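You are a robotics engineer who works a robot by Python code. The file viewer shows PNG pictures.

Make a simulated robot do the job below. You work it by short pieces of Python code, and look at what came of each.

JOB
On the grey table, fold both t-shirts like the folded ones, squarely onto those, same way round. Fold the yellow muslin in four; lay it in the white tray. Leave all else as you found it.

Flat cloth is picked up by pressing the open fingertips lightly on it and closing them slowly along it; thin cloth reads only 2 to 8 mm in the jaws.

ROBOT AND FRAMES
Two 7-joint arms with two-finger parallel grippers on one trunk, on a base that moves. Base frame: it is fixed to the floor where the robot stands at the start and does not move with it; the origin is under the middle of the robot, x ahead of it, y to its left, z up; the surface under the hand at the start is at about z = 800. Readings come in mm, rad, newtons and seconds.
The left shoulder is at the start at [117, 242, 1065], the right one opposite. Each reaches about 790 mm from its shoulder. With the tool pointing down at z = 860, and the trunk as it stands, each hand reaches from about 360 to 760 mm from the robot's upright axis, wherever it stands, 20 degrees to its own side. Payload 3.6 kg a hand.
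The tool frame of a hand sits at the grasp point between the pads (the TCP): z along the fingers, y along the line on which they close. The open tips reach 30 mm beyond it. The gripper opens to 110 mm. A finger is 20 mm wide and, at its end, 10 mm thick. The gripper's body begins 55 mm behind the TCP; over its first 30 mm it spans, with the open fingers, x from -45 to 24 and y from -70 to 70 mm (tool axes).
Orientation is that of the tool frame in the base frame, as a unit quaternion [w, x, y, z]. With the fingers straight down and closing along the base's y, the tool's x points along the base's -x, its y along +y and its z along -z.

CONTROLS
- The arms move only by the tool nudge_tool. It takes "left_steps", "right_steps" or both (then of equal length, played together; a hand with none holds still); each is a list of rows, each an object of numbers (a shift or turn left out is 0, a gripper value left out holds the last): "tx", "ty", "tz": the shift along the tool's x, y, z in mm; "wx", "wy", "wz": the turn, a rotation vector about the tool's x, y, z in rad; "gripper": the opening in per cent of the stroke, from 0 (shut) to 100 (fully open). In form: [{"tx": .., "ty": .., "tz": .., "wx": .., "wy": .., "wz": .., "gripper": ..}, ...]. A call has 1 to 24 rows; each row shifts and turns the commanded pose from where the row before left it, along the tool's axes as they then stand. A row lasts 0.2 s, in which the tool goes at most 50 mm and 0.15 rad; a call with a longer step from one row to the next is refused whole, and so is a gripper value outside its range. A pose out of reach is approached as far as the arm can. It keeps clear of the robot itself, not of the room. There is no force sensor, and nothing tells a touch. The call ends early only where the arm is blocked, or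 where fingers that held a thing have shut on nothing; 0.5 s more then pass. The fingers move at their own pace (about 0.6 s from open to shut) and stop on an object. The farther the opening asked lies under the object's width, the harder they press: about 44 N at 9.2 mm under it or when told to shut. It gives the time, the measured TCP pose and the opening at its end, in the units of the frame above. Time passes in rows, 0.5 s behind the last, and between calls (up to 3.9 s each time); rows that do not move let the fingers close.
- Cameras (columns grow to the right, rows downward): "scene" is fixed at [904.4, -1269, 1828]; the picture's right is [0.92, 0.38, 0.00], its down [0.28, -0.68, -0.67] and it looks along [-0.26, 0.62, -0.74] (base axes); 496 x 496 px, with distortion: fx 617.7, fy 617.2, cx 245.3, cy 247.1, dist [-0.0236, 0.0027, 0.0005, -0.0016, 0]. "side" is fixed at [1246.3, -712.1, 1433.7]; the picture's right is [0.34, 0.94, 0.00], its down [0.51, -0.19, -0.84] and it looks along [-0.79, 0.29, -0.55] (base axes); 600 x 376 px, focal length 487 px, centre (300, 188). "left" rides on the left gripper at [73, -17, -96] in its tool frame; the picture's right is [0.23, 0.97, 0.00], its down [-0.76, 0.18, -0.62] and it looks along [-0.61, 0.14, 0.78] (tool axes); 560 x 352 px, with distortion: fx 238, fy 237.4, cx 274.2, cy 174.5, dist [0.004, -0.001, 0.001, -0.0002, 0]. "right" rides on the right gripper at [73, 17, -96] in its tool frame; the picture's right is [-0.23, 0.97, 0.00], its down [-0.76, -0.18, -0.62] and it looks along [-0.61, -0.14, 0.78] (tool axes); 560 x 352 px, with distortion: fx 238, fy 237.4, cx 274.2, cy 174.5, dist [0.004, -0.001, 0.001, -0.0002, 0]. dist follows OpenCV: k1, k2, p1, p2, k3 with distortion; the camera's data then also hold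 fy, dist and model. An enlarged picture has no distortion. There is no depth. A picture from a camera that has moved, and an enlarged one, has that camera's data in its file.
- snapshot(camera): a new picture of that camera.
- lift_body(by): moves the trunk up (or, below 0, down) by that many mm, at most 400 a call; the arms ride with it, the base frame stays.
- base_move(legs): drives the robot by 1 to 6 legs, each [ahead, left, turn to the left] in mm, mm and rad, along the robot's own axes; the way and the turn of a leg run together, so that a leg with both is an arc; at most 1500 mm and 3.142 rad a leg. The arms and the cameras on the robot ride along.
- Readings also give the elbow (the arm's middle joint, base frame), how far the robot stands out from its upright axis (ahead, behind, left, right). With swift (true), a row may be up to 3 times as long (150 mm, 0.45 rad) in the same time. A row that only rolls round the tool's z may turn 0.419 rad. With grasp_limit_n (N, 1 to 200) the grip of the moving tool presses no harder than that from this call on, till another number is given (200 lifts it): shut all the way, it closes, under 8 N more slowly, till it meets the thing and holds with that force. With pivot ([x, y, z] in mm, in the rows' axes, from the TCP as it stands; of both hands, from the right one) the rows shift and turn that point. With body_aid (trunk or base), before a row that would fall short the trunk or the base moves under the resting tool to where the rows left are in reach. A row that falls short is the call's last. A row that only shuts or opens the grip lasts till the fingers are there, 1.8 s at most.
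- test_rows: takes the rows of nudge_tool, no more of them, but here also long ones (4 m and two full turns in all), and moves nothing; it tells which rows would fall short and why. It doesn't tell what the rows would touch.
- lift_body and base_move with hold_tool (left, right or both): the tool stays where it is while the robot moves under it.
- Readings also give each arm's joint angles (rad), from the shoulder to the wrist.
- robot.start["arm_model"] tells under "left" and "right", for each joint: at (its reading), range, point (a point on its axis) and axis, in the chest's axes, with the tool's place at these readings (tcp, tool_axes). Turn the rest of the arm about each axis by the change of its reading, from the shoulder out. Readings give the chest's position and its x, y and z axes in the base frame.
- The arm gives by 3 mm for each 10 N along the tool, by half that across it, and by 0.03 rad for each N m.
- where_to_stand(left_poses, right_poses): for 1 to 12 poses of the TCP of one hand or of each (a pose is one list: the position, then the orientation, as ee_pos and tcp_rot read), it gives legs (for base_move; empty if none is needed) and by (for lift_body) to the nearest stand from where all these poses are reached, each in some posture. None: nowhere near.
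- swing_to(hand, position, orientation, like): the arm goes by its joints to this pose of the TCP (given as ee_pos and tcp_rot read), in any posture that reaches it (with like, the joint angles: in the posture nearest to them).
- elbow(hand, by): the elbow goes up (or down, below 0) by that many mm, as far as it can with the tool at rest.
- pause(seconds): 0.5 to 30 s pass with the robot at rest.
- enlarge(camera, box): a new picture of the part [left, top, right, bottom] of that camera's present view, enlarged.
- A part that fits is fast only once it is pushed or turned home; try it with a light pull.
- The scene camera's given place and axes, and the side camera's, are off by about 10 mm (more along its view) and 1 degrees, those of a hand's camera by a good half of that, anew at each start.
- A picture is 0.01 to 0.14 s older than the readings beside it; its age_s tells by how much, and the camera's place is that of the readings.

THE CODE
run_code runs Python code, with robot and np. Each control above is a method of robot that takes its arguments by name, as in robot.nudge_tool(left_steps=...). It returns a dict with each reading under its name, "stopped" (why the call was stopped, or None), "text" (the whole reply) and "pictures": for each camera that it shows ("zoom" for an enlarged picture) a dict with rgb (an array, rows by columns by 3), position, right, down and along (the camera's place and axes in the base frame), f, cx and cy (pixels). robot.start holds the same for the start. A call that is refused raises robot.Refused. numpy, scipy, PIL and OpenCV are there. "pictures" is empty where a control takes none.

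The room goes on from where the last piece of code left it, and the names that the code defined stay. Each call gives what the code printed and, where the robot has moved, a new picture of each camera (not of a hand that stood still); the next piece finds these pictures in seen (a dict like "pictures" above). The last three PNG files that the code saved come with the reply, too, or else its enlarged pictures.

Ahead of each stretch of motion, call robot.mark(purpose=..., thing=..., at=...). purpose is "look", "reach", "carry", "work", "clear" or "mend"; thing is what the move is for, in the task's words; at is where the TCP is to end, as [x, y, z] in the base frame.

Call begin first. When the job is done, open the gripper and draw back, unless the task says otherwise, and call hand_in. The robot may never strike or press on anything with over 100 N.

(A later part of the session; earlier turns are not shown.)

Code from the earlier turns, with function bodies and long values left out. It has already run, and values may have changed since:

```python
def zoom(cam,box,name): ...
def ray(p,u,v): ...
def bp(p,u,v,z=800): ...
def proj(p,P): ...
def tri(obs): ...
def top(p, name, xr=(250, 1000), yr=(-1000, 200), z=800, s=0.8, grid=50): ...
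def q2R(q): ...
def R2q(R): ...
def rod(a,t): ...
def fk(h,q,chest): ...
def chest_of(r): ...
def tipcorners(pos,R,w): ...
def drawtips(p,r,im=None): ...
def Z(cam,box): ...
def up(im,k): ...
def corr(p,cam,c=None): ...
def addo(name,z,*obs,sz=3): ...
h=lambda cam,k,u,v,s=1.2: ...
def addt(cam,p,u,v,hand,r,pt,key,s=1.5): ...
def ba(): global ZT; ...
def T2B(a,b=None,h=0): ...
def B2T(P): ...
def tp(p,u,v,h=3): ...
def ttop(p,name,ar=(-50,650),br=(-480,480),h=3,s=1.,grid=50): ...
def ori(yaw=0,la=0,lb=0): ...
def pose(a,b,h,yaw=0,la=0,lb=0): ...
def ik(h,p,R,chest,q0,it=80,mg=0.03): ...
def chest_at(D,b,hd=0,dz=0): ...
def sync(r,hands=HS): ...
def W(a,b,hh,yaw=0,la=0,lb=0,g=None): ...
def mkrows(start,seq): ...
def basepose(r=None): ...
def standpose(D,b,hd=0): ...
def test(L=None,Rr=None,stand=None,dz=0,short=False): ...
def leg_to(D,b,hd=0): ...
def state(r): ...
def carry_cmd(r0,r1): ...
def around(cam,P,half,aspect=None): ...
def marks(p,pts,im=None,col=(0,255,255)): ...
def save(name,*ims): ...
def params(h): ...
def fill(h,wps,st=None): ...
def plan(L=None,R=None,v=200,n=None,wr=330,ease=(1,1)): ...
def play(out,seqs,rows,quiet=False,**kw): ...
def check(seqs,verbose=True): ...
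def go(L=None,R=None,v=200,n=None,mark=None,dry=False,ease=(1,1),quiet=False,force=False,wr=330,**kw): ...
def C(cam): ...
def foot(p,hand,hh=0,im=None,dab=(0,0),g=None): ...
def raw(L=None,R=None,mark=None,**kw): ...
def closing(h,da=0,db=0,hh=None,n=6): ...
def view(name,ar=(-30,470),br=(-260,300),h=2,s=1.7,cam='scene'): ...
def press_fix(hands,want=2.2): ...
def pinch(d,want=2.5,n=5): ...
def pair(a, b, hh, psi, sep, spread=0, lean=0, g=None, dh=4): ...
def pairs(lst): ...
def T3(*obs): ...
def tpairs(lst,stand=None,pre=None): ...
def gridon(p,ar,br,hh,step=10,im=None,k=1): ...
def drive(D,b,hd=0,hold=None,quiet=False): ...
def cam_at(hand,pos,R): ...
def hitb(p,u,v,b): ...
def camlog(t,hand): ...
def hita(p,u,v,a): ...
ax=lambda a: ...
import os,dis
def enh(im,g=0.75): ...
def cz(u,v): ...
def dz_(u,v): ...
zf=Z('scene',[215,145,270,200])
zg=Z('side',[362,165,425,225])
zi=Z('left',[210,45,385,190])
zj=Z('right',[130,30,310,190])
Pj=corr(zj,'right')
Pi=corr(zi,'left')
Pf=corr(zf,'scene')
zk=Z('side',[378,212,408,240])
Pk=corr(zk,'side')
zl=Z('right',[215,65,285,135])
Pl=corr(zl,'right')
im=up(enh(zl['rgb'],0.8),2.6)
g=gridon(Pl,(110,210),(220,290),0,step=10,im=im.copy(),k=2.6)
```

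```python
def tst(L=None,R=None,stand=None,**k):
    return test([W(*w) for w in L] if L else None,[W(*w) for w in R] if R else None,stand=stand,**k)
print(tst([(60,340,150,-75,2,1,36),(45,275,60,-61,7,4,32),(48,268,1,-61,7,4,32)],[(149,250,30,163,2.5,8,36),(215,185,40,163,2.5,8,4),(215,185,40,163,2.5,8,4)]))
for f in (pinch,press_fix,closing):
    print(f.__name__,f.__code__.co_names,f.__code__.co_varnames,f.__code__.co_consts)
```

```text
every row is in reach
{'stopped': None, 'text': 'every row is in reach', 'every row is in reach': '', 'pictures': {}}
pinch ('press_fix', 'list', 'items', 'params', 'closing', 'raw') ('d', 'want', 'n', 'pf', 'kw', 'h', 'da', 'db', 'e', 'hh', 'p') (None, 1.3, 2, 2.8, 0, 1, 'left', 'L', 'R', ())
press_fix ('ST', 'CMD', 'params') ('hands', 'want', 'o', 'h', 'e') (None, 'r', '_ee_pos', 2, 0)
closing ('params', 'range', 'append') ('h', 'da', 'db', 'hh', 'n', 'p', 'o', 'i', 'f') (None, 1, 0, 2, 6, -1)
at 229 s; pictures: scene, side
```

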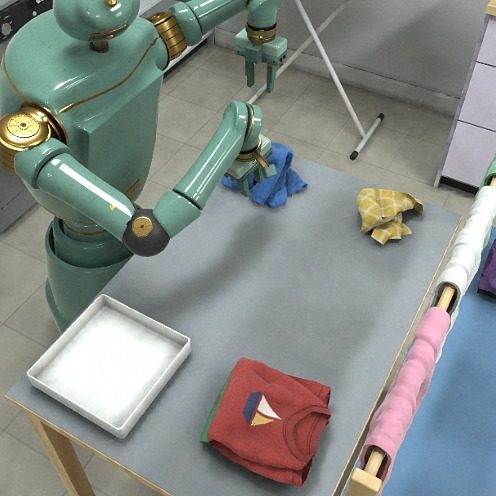

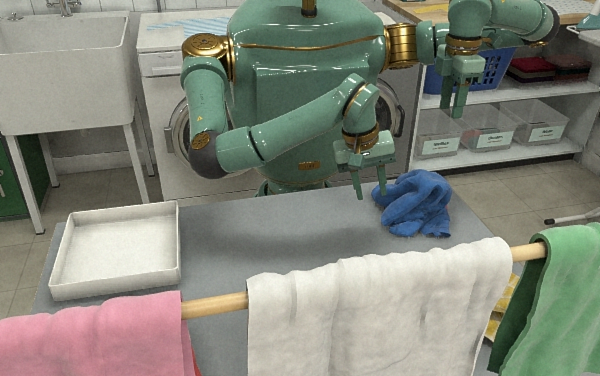

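```python
r=go(R=[(149,246,45,163,2,8,36),(148,251.5,15,163,1,4,36),(148,252,1.5,163,1,3.3,36)],v=110,mark=('reach','blue t-shirt hem corner'))
zl=Z('right',[190,60,370,200]); save('z3',up(enh(zl['rgb'],0.8),2.2))
```

```text
7 rows
t=230.5 base D=318 b=153 hd=-0.3 chest z=1071
 left tip [ 68.8 400.1 200.3] err [-1.3  0.1  0.3] rot 0.005 grip 41.6 elbow [-47. 656. 343.] q [ 2.29  1.09 -1.48  2.26  2.85 -2.25  0.48]
 right tip [147.4 253.1   8.7] err [-0.8  0.8  7.2] rot 0.015 grip 37.2 elbow [ 89. -39. 164.] q [ 1.48 -0.08 -1.29  1.51  1.94 -2.2  -0.59]
at 231 s; pictures: scene, right, side, z3.png
```

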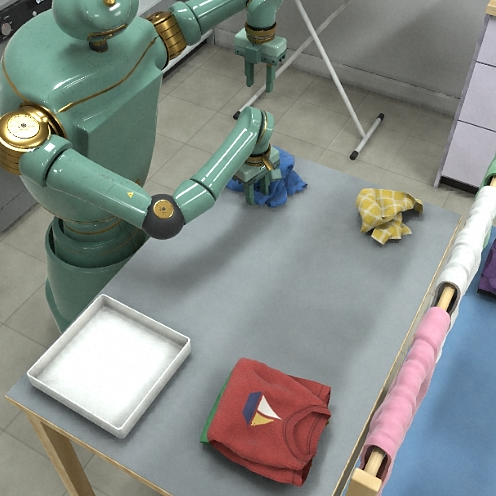

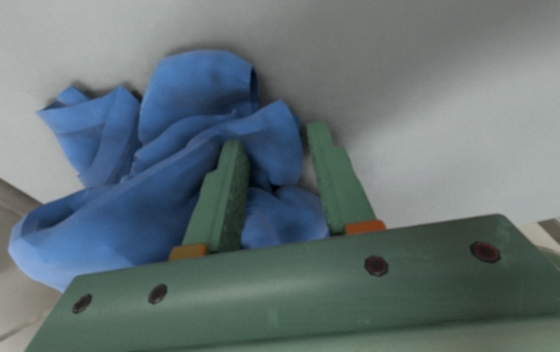

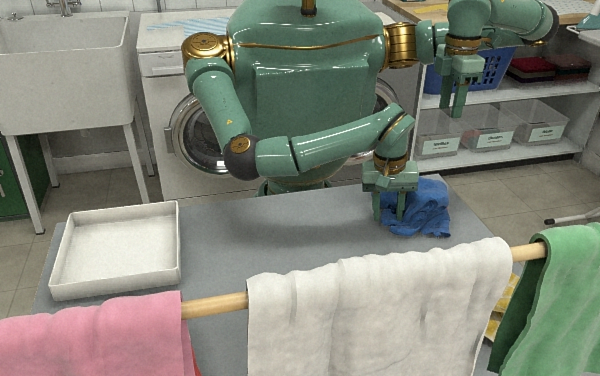

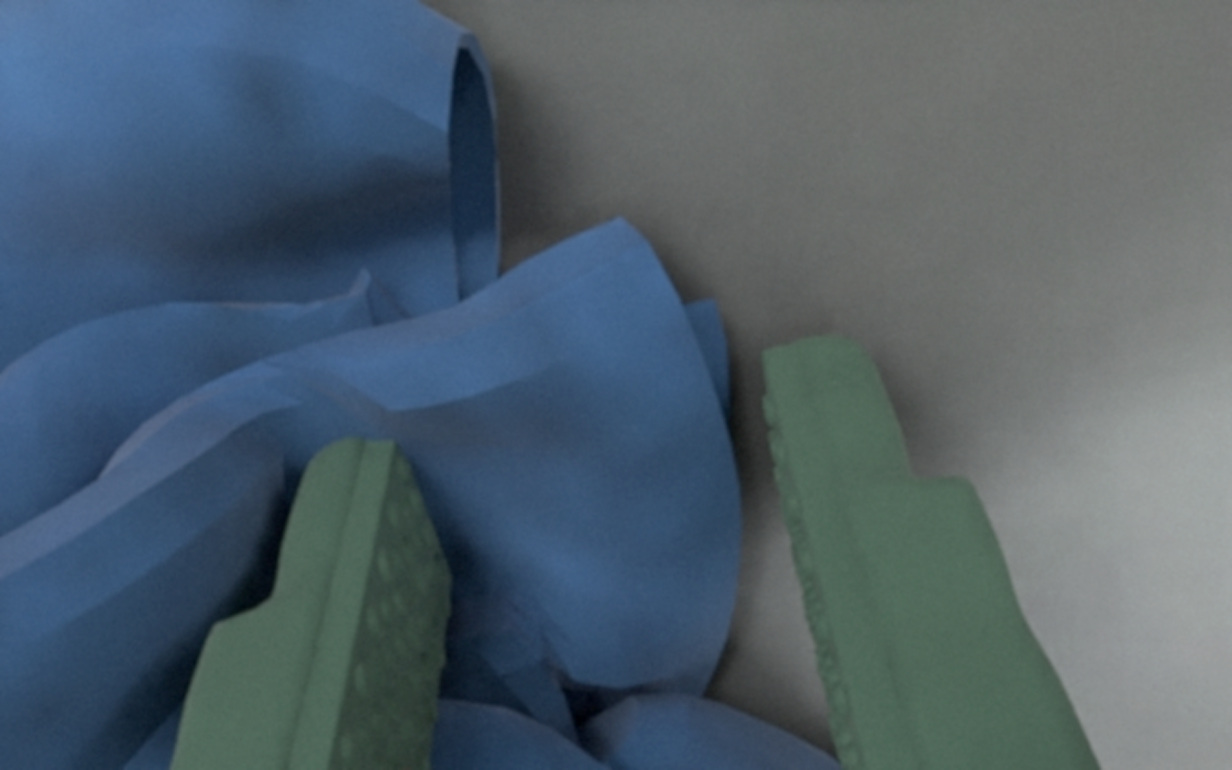

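```python
zk=Z('side',[368,200,418,242]); Pk=corr(zk,'side')
zm=Z('scene',[240,170,290,215]); Pm=corr(zm,'scene')
save('z1',up(enh(zk['rgb'],0.6),1.7),up(enh(zm['rgb'],0.6),1.6))
```

```text
at 231 s; pictures: z1.png
```

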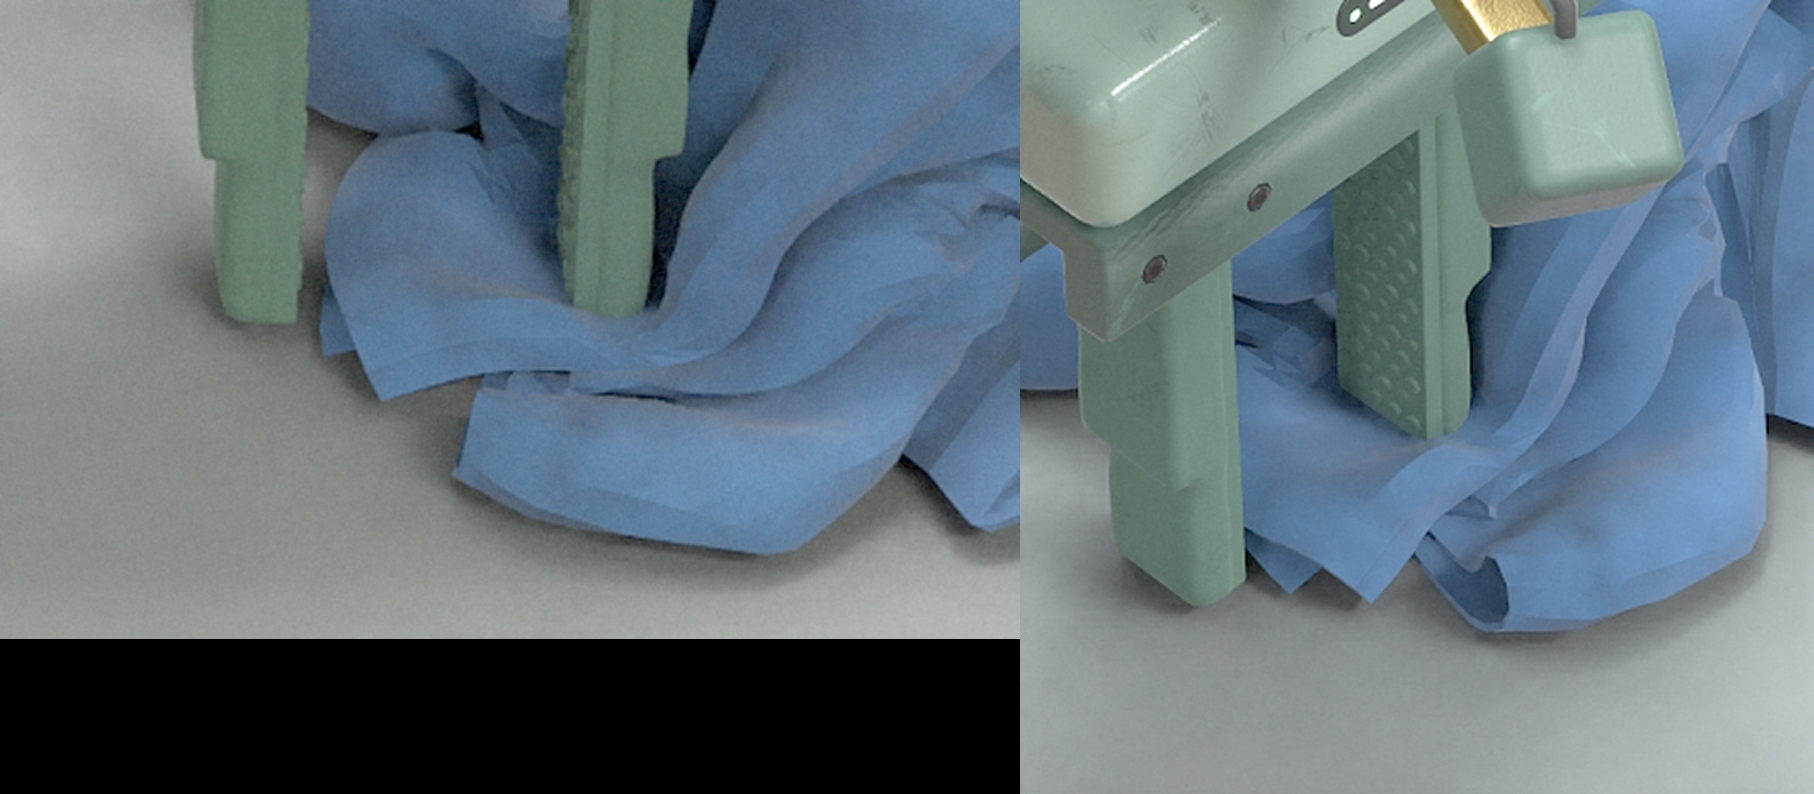

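```python
rows=[(148-1.2*f,252-4*f,3.0,163,1,3.3,36*(1-f)) for f in (0.17,0.33,0.5,0.67,0.83,1.0)]
rows.append(rows[-1])
r=raw(R=rows,mark=('reach','blue t-shirt hem corner'))
zl=Z('right',[190,60,370,200]); zk=Z('side',[368,200,418,242])
save('z1',up(enh(zl['rgb'],0.7),1.7),up(enh(zk['rgb'],0.6),1.6))
```

```text
7 rows
t=232.7 base D=318 b=153 hd=-0.3 chest z=1070
 left tip [ 69.4 400.7 200.5] err [-0.7  0.8  0.5] rot 0.006 grip 41.6 elbow [-47. 656. 343.] q [ 2.3   1.09 -1.48  2.26  2.86 -2.25  0.48]
 right tip [146.4 250.7   8.4] err [-0.6  2.3  5.4] rot 0.016 grip 3.2 elbow [ 90. -42. 162.] q [ 1.48 -0.07 -1.29  1.53  1.94 -2.2  -0.59]
at 233 s; pictures: scene, right, side, z1.png
```

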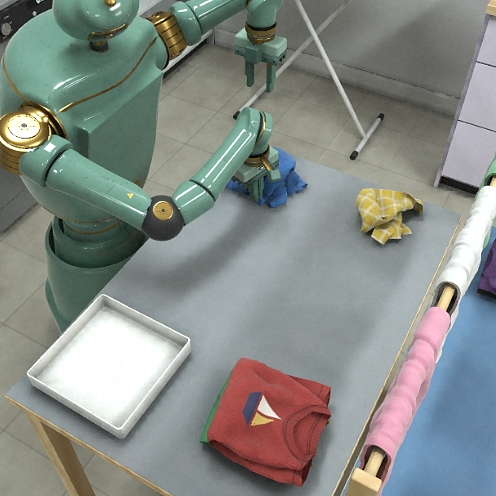

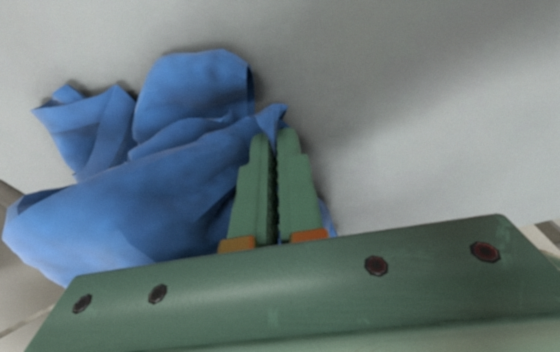

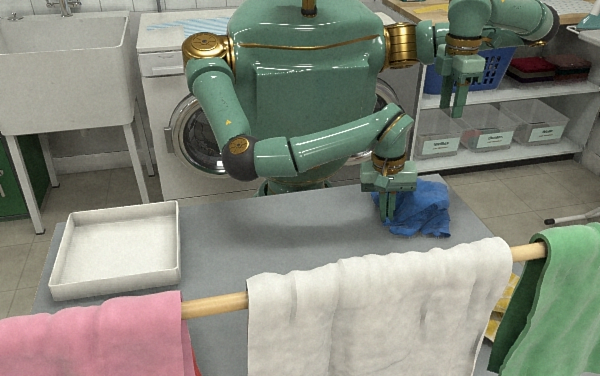

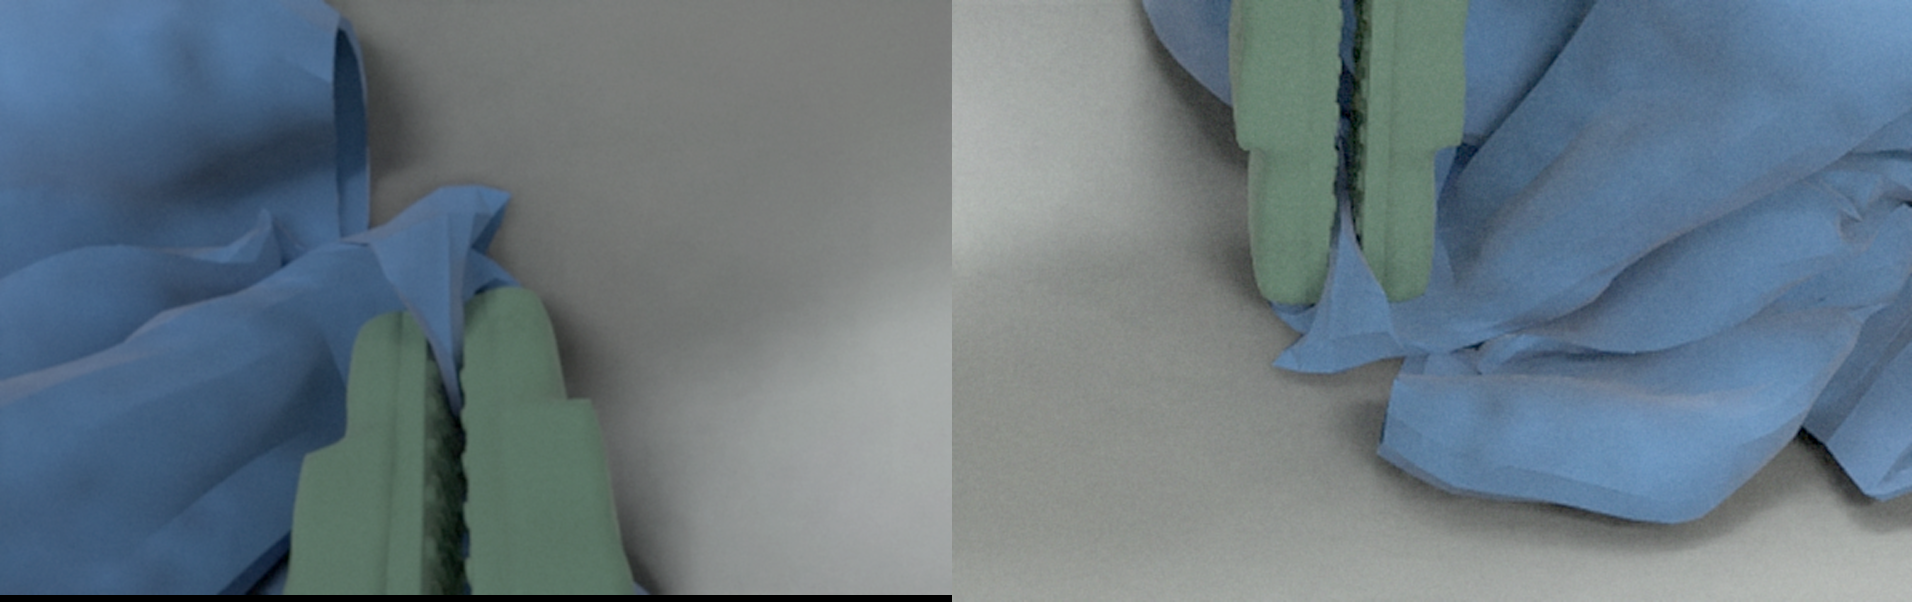

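```python
Lw=[(58,365,185,-80,1,0,36),(40,305,130,-68,3,2,34),(38,271,58,-61,4,2,32)]
Rw=[(152,248,24,163,1,3,0),(175,240,48,162,0,2,0),(188,233,58,160,0,0,0)]
r=go(L=Lw,R=Rw,v=170,mark=('reach','blue t-shirt second hem corner','left'))
zl=Z('left',[170,40,390,200]); zk=Z('side',[340,170,440,242])
save('z1',up(enh(zl['rgb'],0.7),1.9),up(enh(zk['rgb'],0.6),1.5))
```

```text
9 rows
t=235.8 base D=318 b=153 hd=-0.3 chest z=1070
 left tip [ 37.4 271.1  58.1] err [-0.6  0.2  0.1] rot 0.003 grip 32.8 elbow [ 68. 547. 320.] q [ 2.06  0.61 -1.72  2.46  2.15 -1.77  1.32]
 right tip [187.4 233.   58. ] err [-0.7 -0.1  0. ] rot 0.006 grip 3.2 elbow [102. -36. 212.] q [ 1.64 -0.09 -1.27  1.35  2.14 -2.31 -0.58]
at 236 s; pictures: scene, right, left, side, z1.png
```

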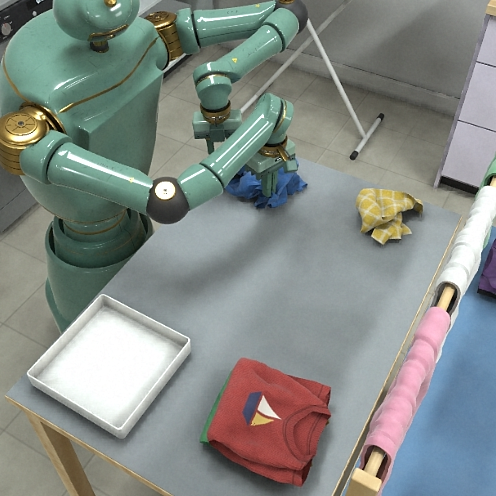

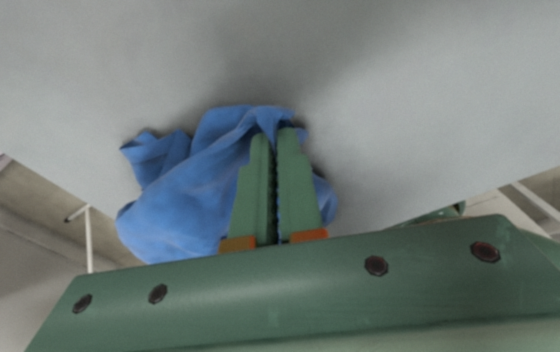

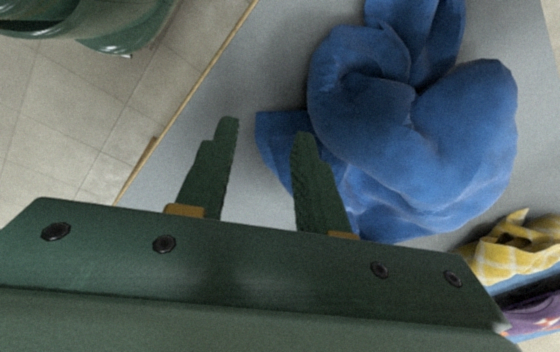

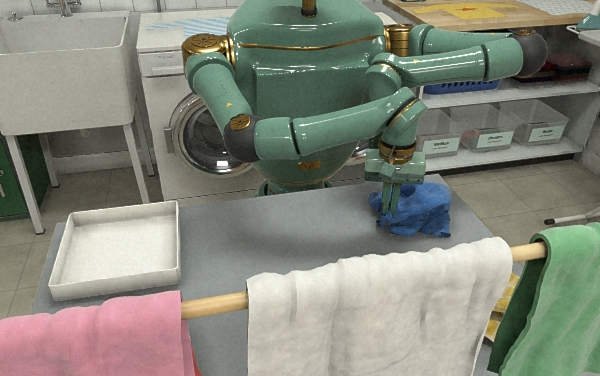

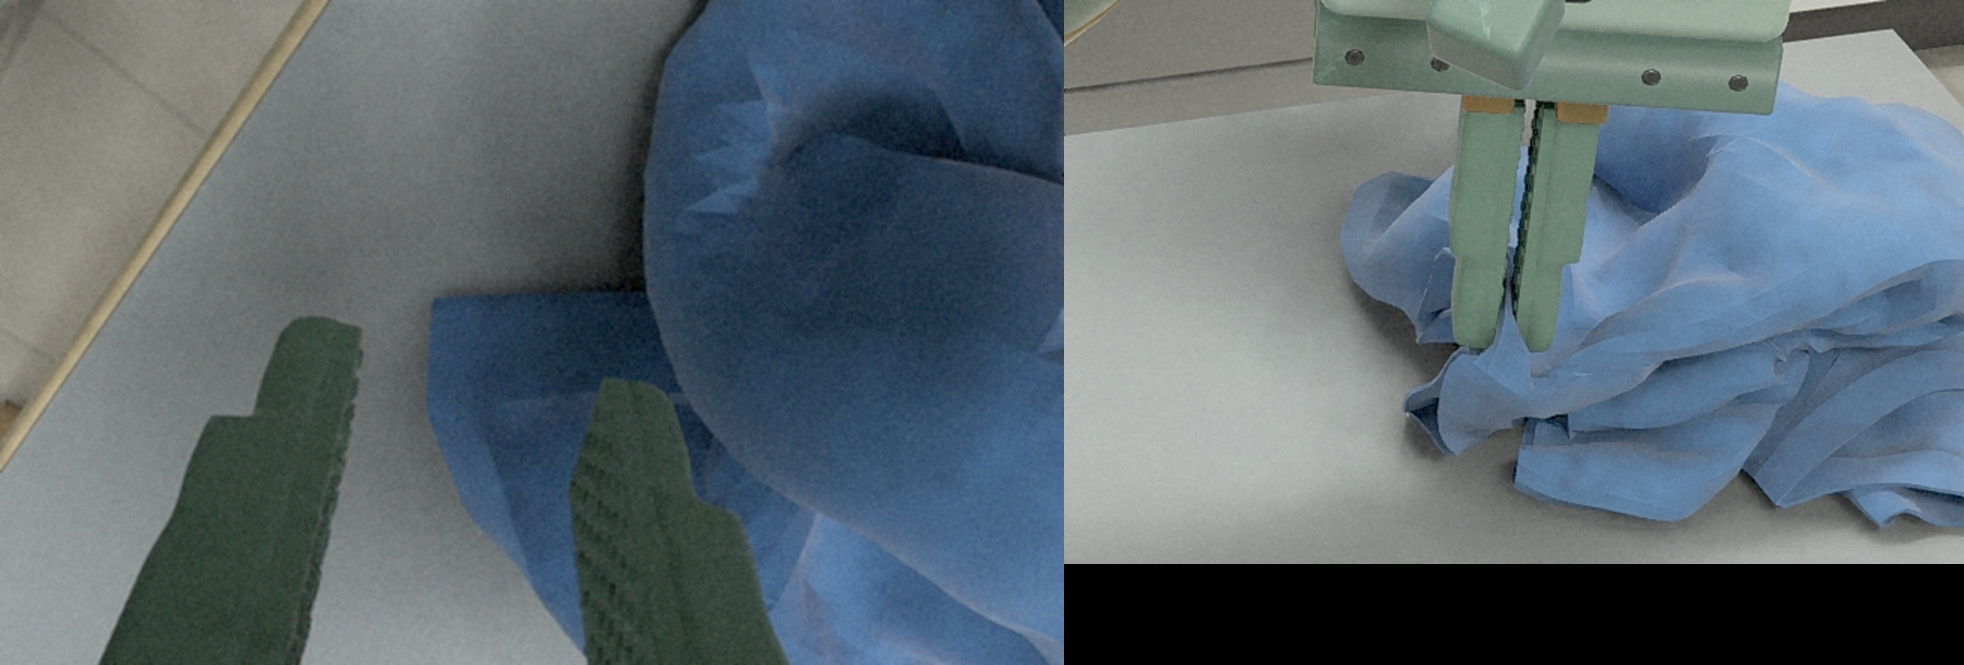

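```python
zm=Z('scene',[212,160,262,205]); Pm=corr(zm,'scene'); zn=Z('left',[225,90,345,200]); Pn=corr(zn,'left')
im=up(enh(zn['rgb'],0.55),2.4)
im=gridon(Pn,(10,110),(230,320),6,step=10,im=im,k=2.4)
save('z1',im,up(enh(zm['rgb'],0.7),1.6))
```

```text
at 236 s; pictures: none, as the robot has not moved
```

View /workdir/runs/start0/z1.png

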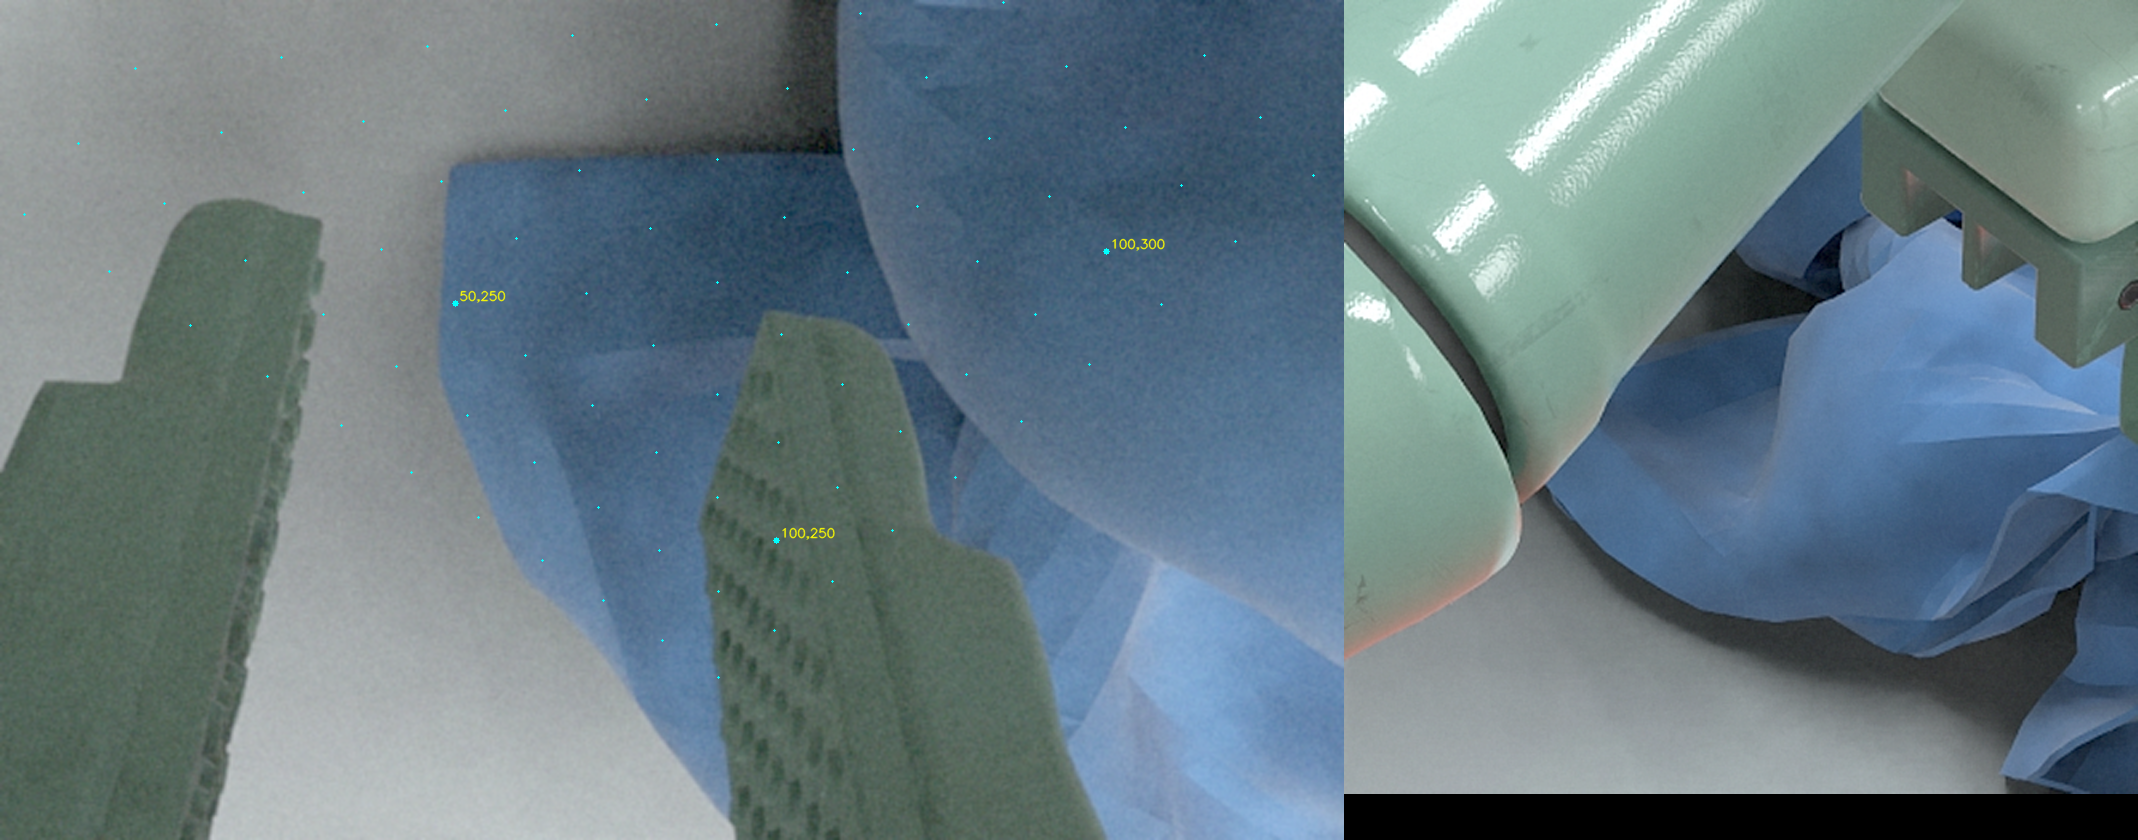

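```python
r=go(L=[(53,258,28,-53,3,2.3,32),(56,258,-2.5,-52,2.6,2,32)],v=100,mark=('reach','blue t-shirt second hem corner'))
zl=Z('left',[170,40,390,200])
save('z1',up(enh(zl['rgb'],0.6),1.9))
```

```text
6 rows
t=237.8 base D=318 b=153 hd=-0.3 chest z=1070
 left tip [ 55.8 257.5  -0.5] err [-0.3 -0.4  2. ] rot 0.004 grip 32.8 elbow [ 80. 533. 273.] q [ 1.89  0.56 -1.8   2.35  1.95 -1.73  1.43]
 right tip [187.2 233.1  58. ] err [-0.9  0.   0. ] rot 0.006 grip 3.2 elbow [102. -36. 212.] q [ 1.64 -0.09 -1.27  1.35  2.14 -2.31 -0.58]
at 238 s; pictures: scene, left, side, z1.png
```

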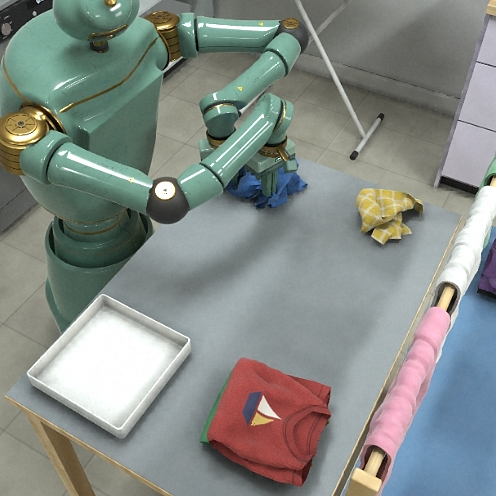

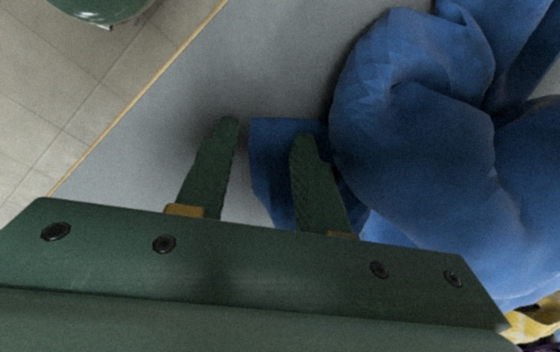

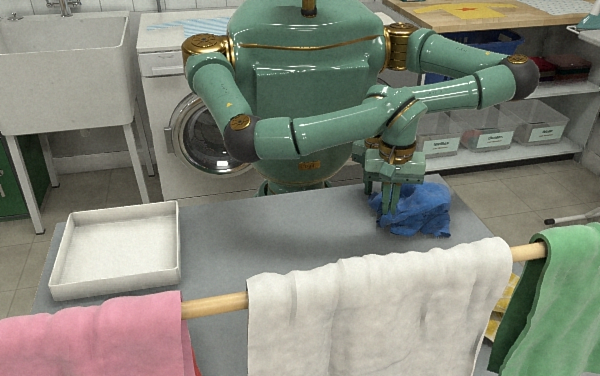

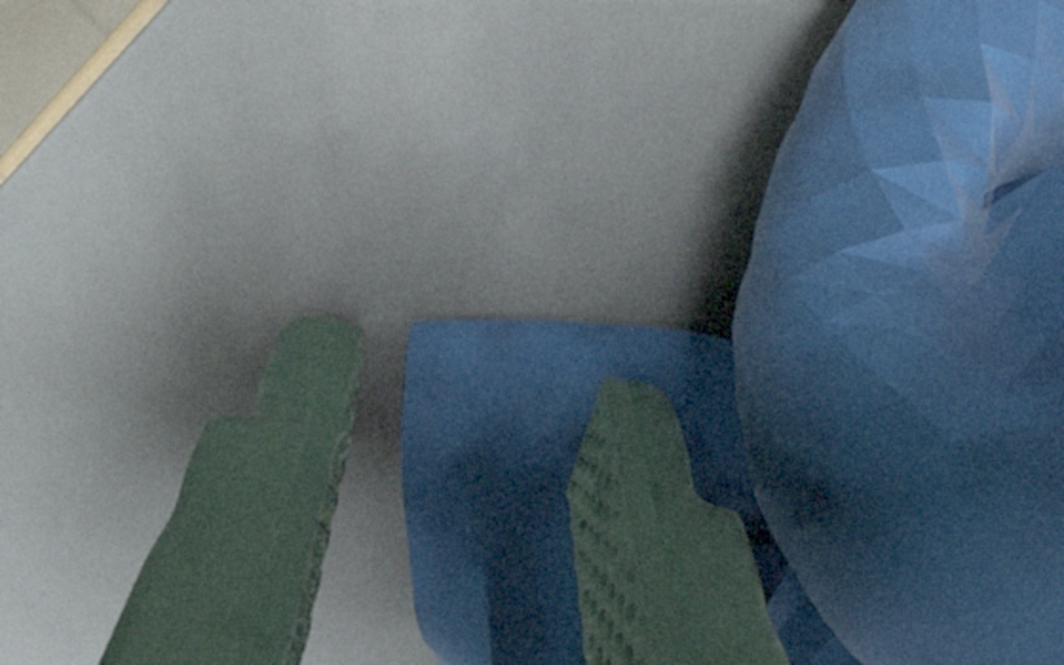

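```python
rows=[(56+5.5*f,258+4.3*f,-2.8,-52,2.6,2,32*(1-f)) for f in (0.17,0.33,0.5,0.67,0.83,1.0)]
rows.append(rows[-1])
r=raw(L=rows,mark=('reach','blue t-shirt second hem corner'))
print(r['trunk travel left (down, up)'])
zl=Z('left',[170,40,390,200])
save('z1',up(enh(zl['rgb'],0.6),1.5))
for la in (30,45,60):
  for a in (100,160):
    Lw=[(70,275,120,-65,8,0,0),(85,275,260,-80,la*0.6,0,0),(a,262,450,-90,la,0,0)]
    Rw=[(180,185,150,135,8,0,0),(140,105,275,105,la*0.6,0,0),(a,47,450,90,la,0,0)]
    print(la,a); go(L=Lw,R=Rw,dry=True,v=260)
```

```text
7 rows
t=239.4 base D=318 b=153 hd=-0.3 chest z=1070
 left tip [ 60.4 261.3  -0.5] err [-1.1 -0.8  2.3] rot 0.006 grip 2.8 elbow [ 78. 539. 271.] q [ 1.89  0.58 -1.79  2.34  1.95 -1.73  1.4 ]
 right tip [186.7 232.9  57.9] err [-1.4 -0.1 -0.1] rot 0.006 grip 3.2 elbow [102. -36. 212.] q [ 1.64 -0.09 -1.27  1.35  2.14 -2.31 -0.58]
[-183.0, 580.0]
30 100
test: 14 rows; left hand would fall short: row 13 (row 13: joint 1, 5 at its end (1 is at the shoulder); short by 13.0 mm and 0.017 rad; another posture of the arm reaches the last pose; with body_aid the robot looks for a place from which the rows are in reach)
right hand would fall short: row 14 (row 14: joint 1, 5 at its end (1 is at the shoulder); short by 15.0 mm and 0.017 rad; another posture of the arm reaches the last pose; with body_aid the robot looks for a place from which the rows are in reach)
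30 160
test: 14 rows; every row is in reach
45 100
test: 14 rows; every row is in reach
45 160
test: 15 rows; every row is in reach
60 100
test: 15 rows; every row is in reach
60 160
test: 15 rows; every row is in reach
at 239 s; pictures: scene, left, side, z1.png
```

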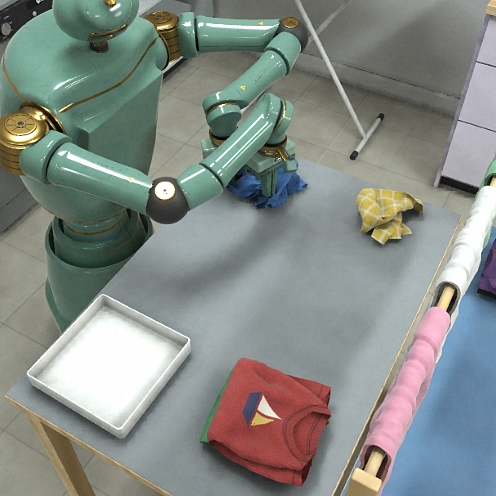

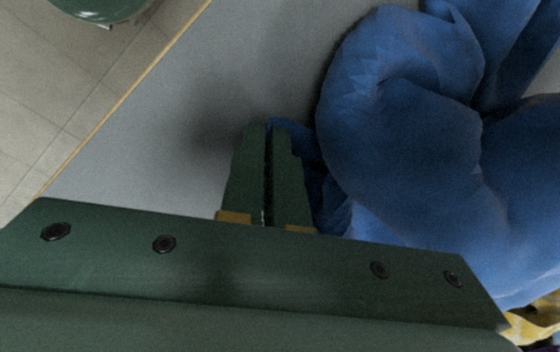

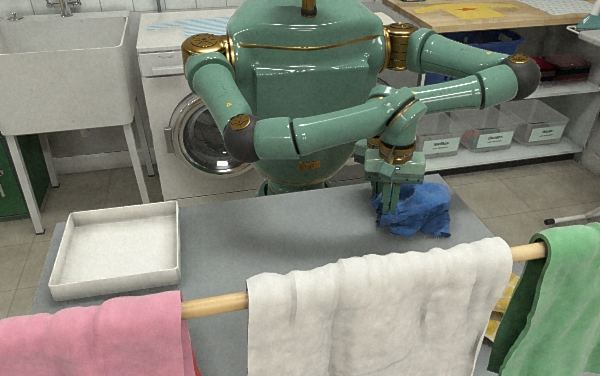

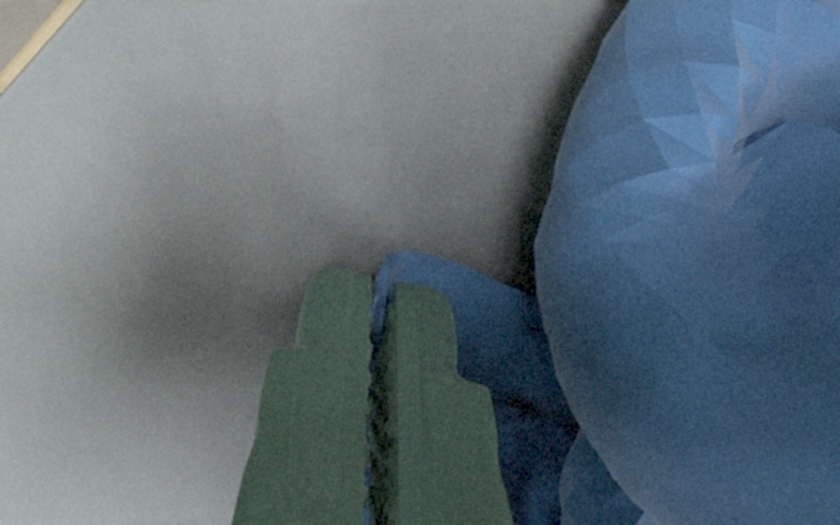

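```python
Lw=[(64,265,60,-57,4,1,0),(75,268,150,-68,10,0,0),(105,258,300,-82,24,0,0),(150,248,465,-90,38,0,0)]
Rw=[(188,215,105,150,4,0,0),(180,170,185,130,10,0,0),(160,100,315,103,24,0,0),(150,58,469,90,38,0,0)]
r=go(L=Lw,R=Rw,v=230,mark=('work','blue t-shirt: lift and spread by the hem'))
```

```text
14 rows
t=242.7 base D=318 b=153 hd=-0.3 chest z=1070
 left tip [148.5 247.  466.8] err [-1.5 -0.9  1.9] rot 0.003 grip 2.4 elbow [-20. 499. 500.] q [ 2.74  0.44 -1.35  1.63  2.7  -2.38  0.58]
 right tip [148.7  59.6 470.2] err [-1.3  1.4  1.2] rot 0.007 grip 3.2 elbow [ -29. -193.  506.] q [ 2.77  0.42 -1.4   1.6   2.68 -2.32  0.52]
at 243 s; pictures: scene, right, left, side
```

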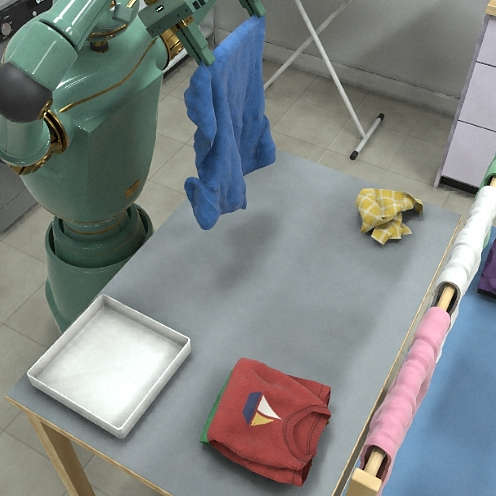

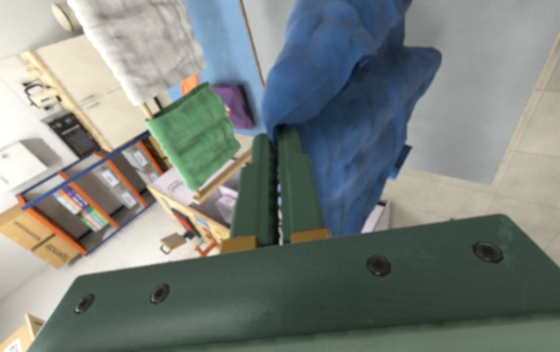

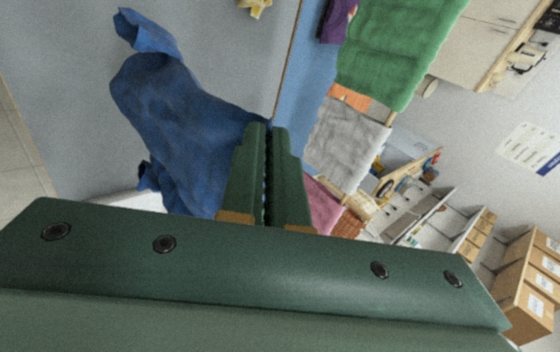

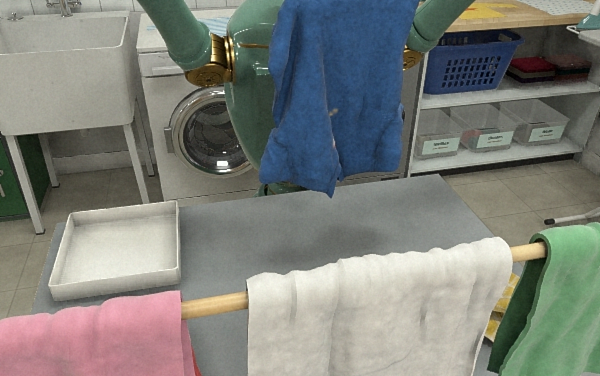

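```python
zk=Z('side',[230,0,450,210]); zm=Z('scene',[130,0,340,235])
save('z1',up(enh(zk['rgb'],0.6),2.2),up(enh(zm['rgb'],0.7),1.7))
zl=Z('left',[70,0,300,230]); zr=Z('right',[230,0,460,240])
save('z2',up(enh(zl['rgb'],0.6),1.7),up(enh(zr['rgb'],0.7),1.7))
```

```text
at 247 s; pictures: z2.png
```

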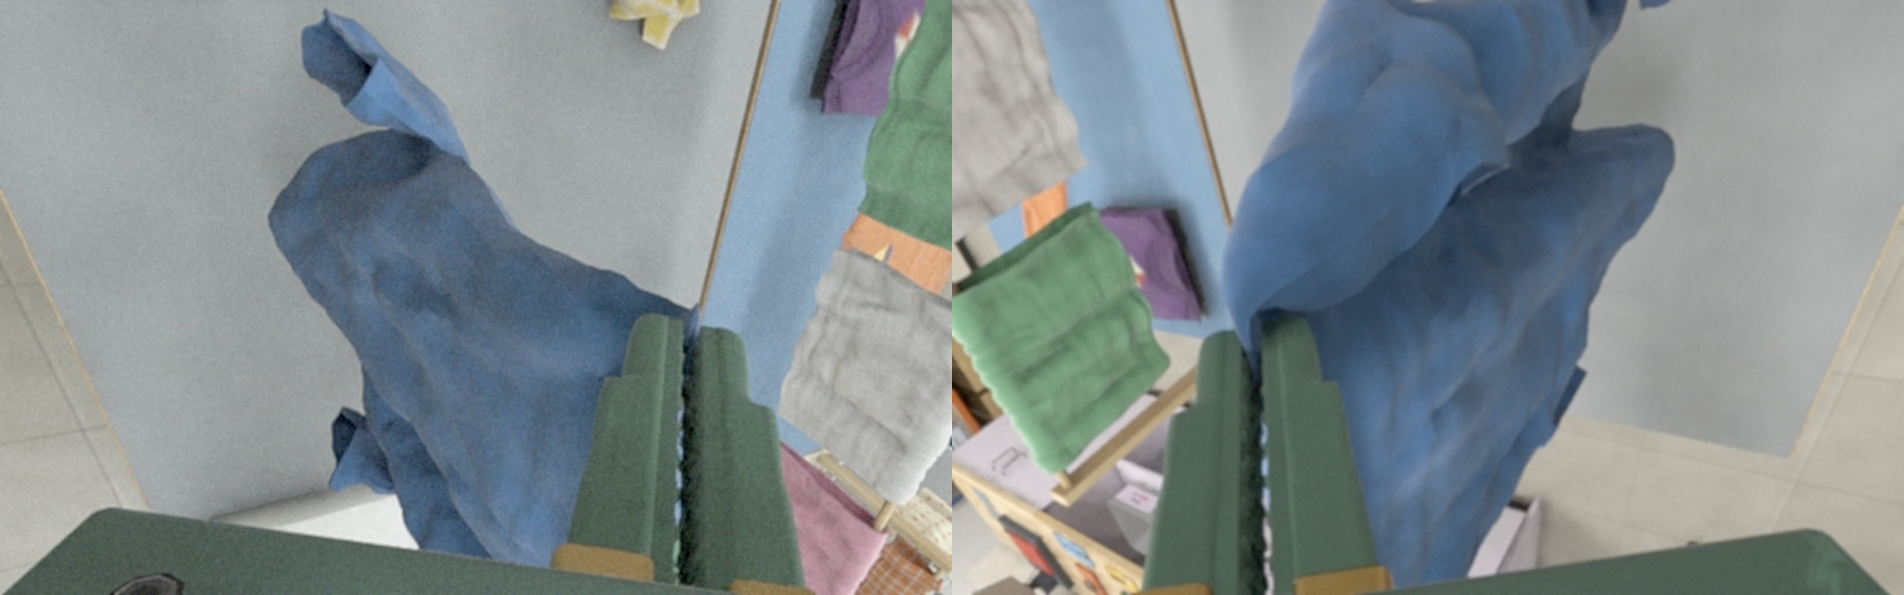

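View /workdir/runs/start0/z1.png

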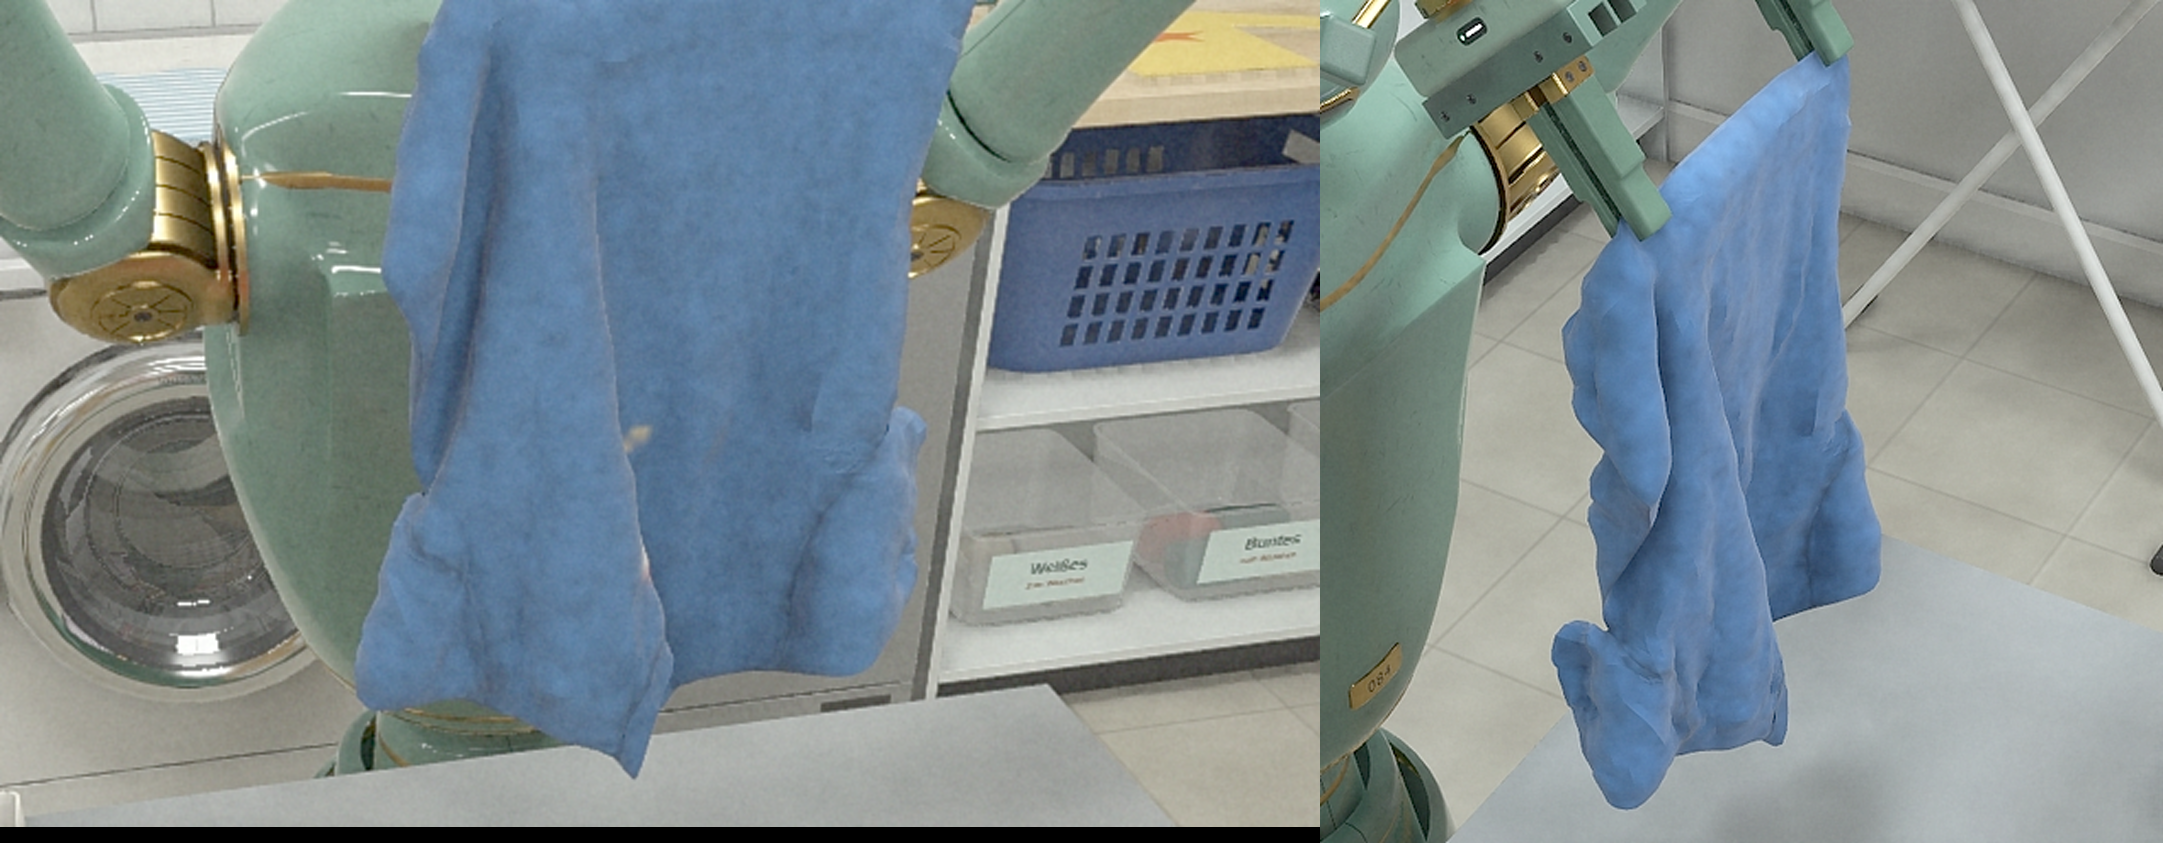

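```python
Pk=corr(zk,'side'); Pm=corr(zm,'scene')
def A(u,v): return (Pk,u/2.2,v/2.2)
def B(u,v): return (Pm,(u-1320)/1.7,v/1.7)
for nm,a_,b_ in [('collar tip',(635,777),(1783,745)),('R shoulder',(368,708),(1630,808)),('L shoulder',(868,672),(1878,588)),('R cuff top',(420,493),(1570,625)),('L cuff top',(900,407),(1846,412))]:
    print(nm,T3(A(*a_),B(*b_)))
path=[(95,445,44),(62,405,45),(100,388,43),(160,368,40),(260,280,36),(370,150,36),(440,55,38),(462,22,38)]
bs=[232,220,214,212,212,212,212,212]
Lw=[(a,b,h,-90,la,0,0) for (a,h,la),b in zip(path,bs)]
Rw=[(a,b-190,h+4,90,la,0,0) for (a,h,la),b in zip(path,bs)]
go(L=Lw,R=Rw,dry=True,v=200)
```

```text
collar tip (array([201., 108., 113.]), [[-0.3, 0.5], [0.0, -0.6]])
R shoulder (array([172., -16., 153.]), [[-0.0, 0.0], [-0.0, -0.0]])
L shoulder (array([204., 221., 157.]), [[-1.4, 2.1], [0.3, -2.5]])
R cuff top (array([113.,  23., 233.]), [[-0.0, 0.1], [0.0, -0.1]])
L cuff top (array([173., 233., 275.]), [[-4.8, 6.5], [1.8, -8.0]])
test: 19 rows; every row is in reach
at 247 s; pictures: scene, side
```

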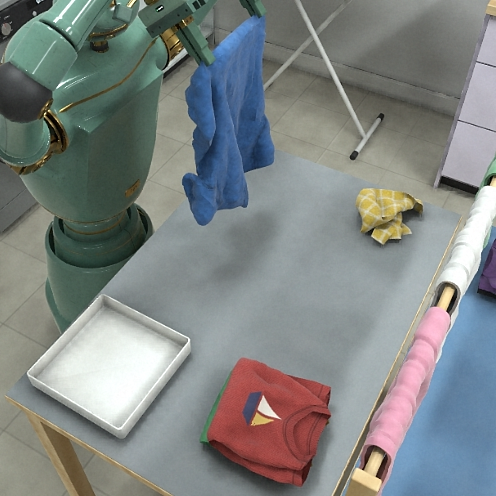

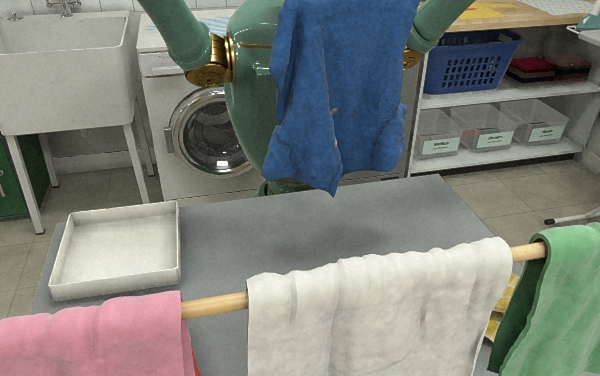

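```python
path=[(105,440,43),(52,385,46),(55,352,46),(115,330,43),(190,298,40),(290,215,37),(385,115,36),(448,42,38),(466,20,38)]
bs=[236,222,216,213,212,212,212,212,212]
Lw=[(a,b,h,-90,la,0,0) for (a,h,la),b in zip(path,bs)]
Rw=[(a,b-192,h+5,90,la,0,0) for (a,h,la),b in zip(path,bs)]
r=go(L=Lw,R=Rw,v=170,mark=('work','blue t-shirt: lay it out face down'))
```

```text
test: 23 rows; left hand would fall short: row 5, 6 (row 5: the arm would meet the robot's body; short by 4.0 mm and 0.0 rad; another posture of the arm reaches the last pose; with body_aid the robot looks for a place from which the rows are in reach)
Traceback (most recent call last):
  File "code129", line 5, in <module>
    r=go(L=Lw,R=Rw,v=170,mark=('work','blue t-shirt: lay it out face down'))
  File "code16", line 55, in go
    if not ok and not force: raise RuntimeError('not in reach')
                             ^^^^^^^^^^^^^^^^^^^^^^^^^^^^^^^^^^
RuntimeError: not in reach
at 247 s; pictures: scene, side
```

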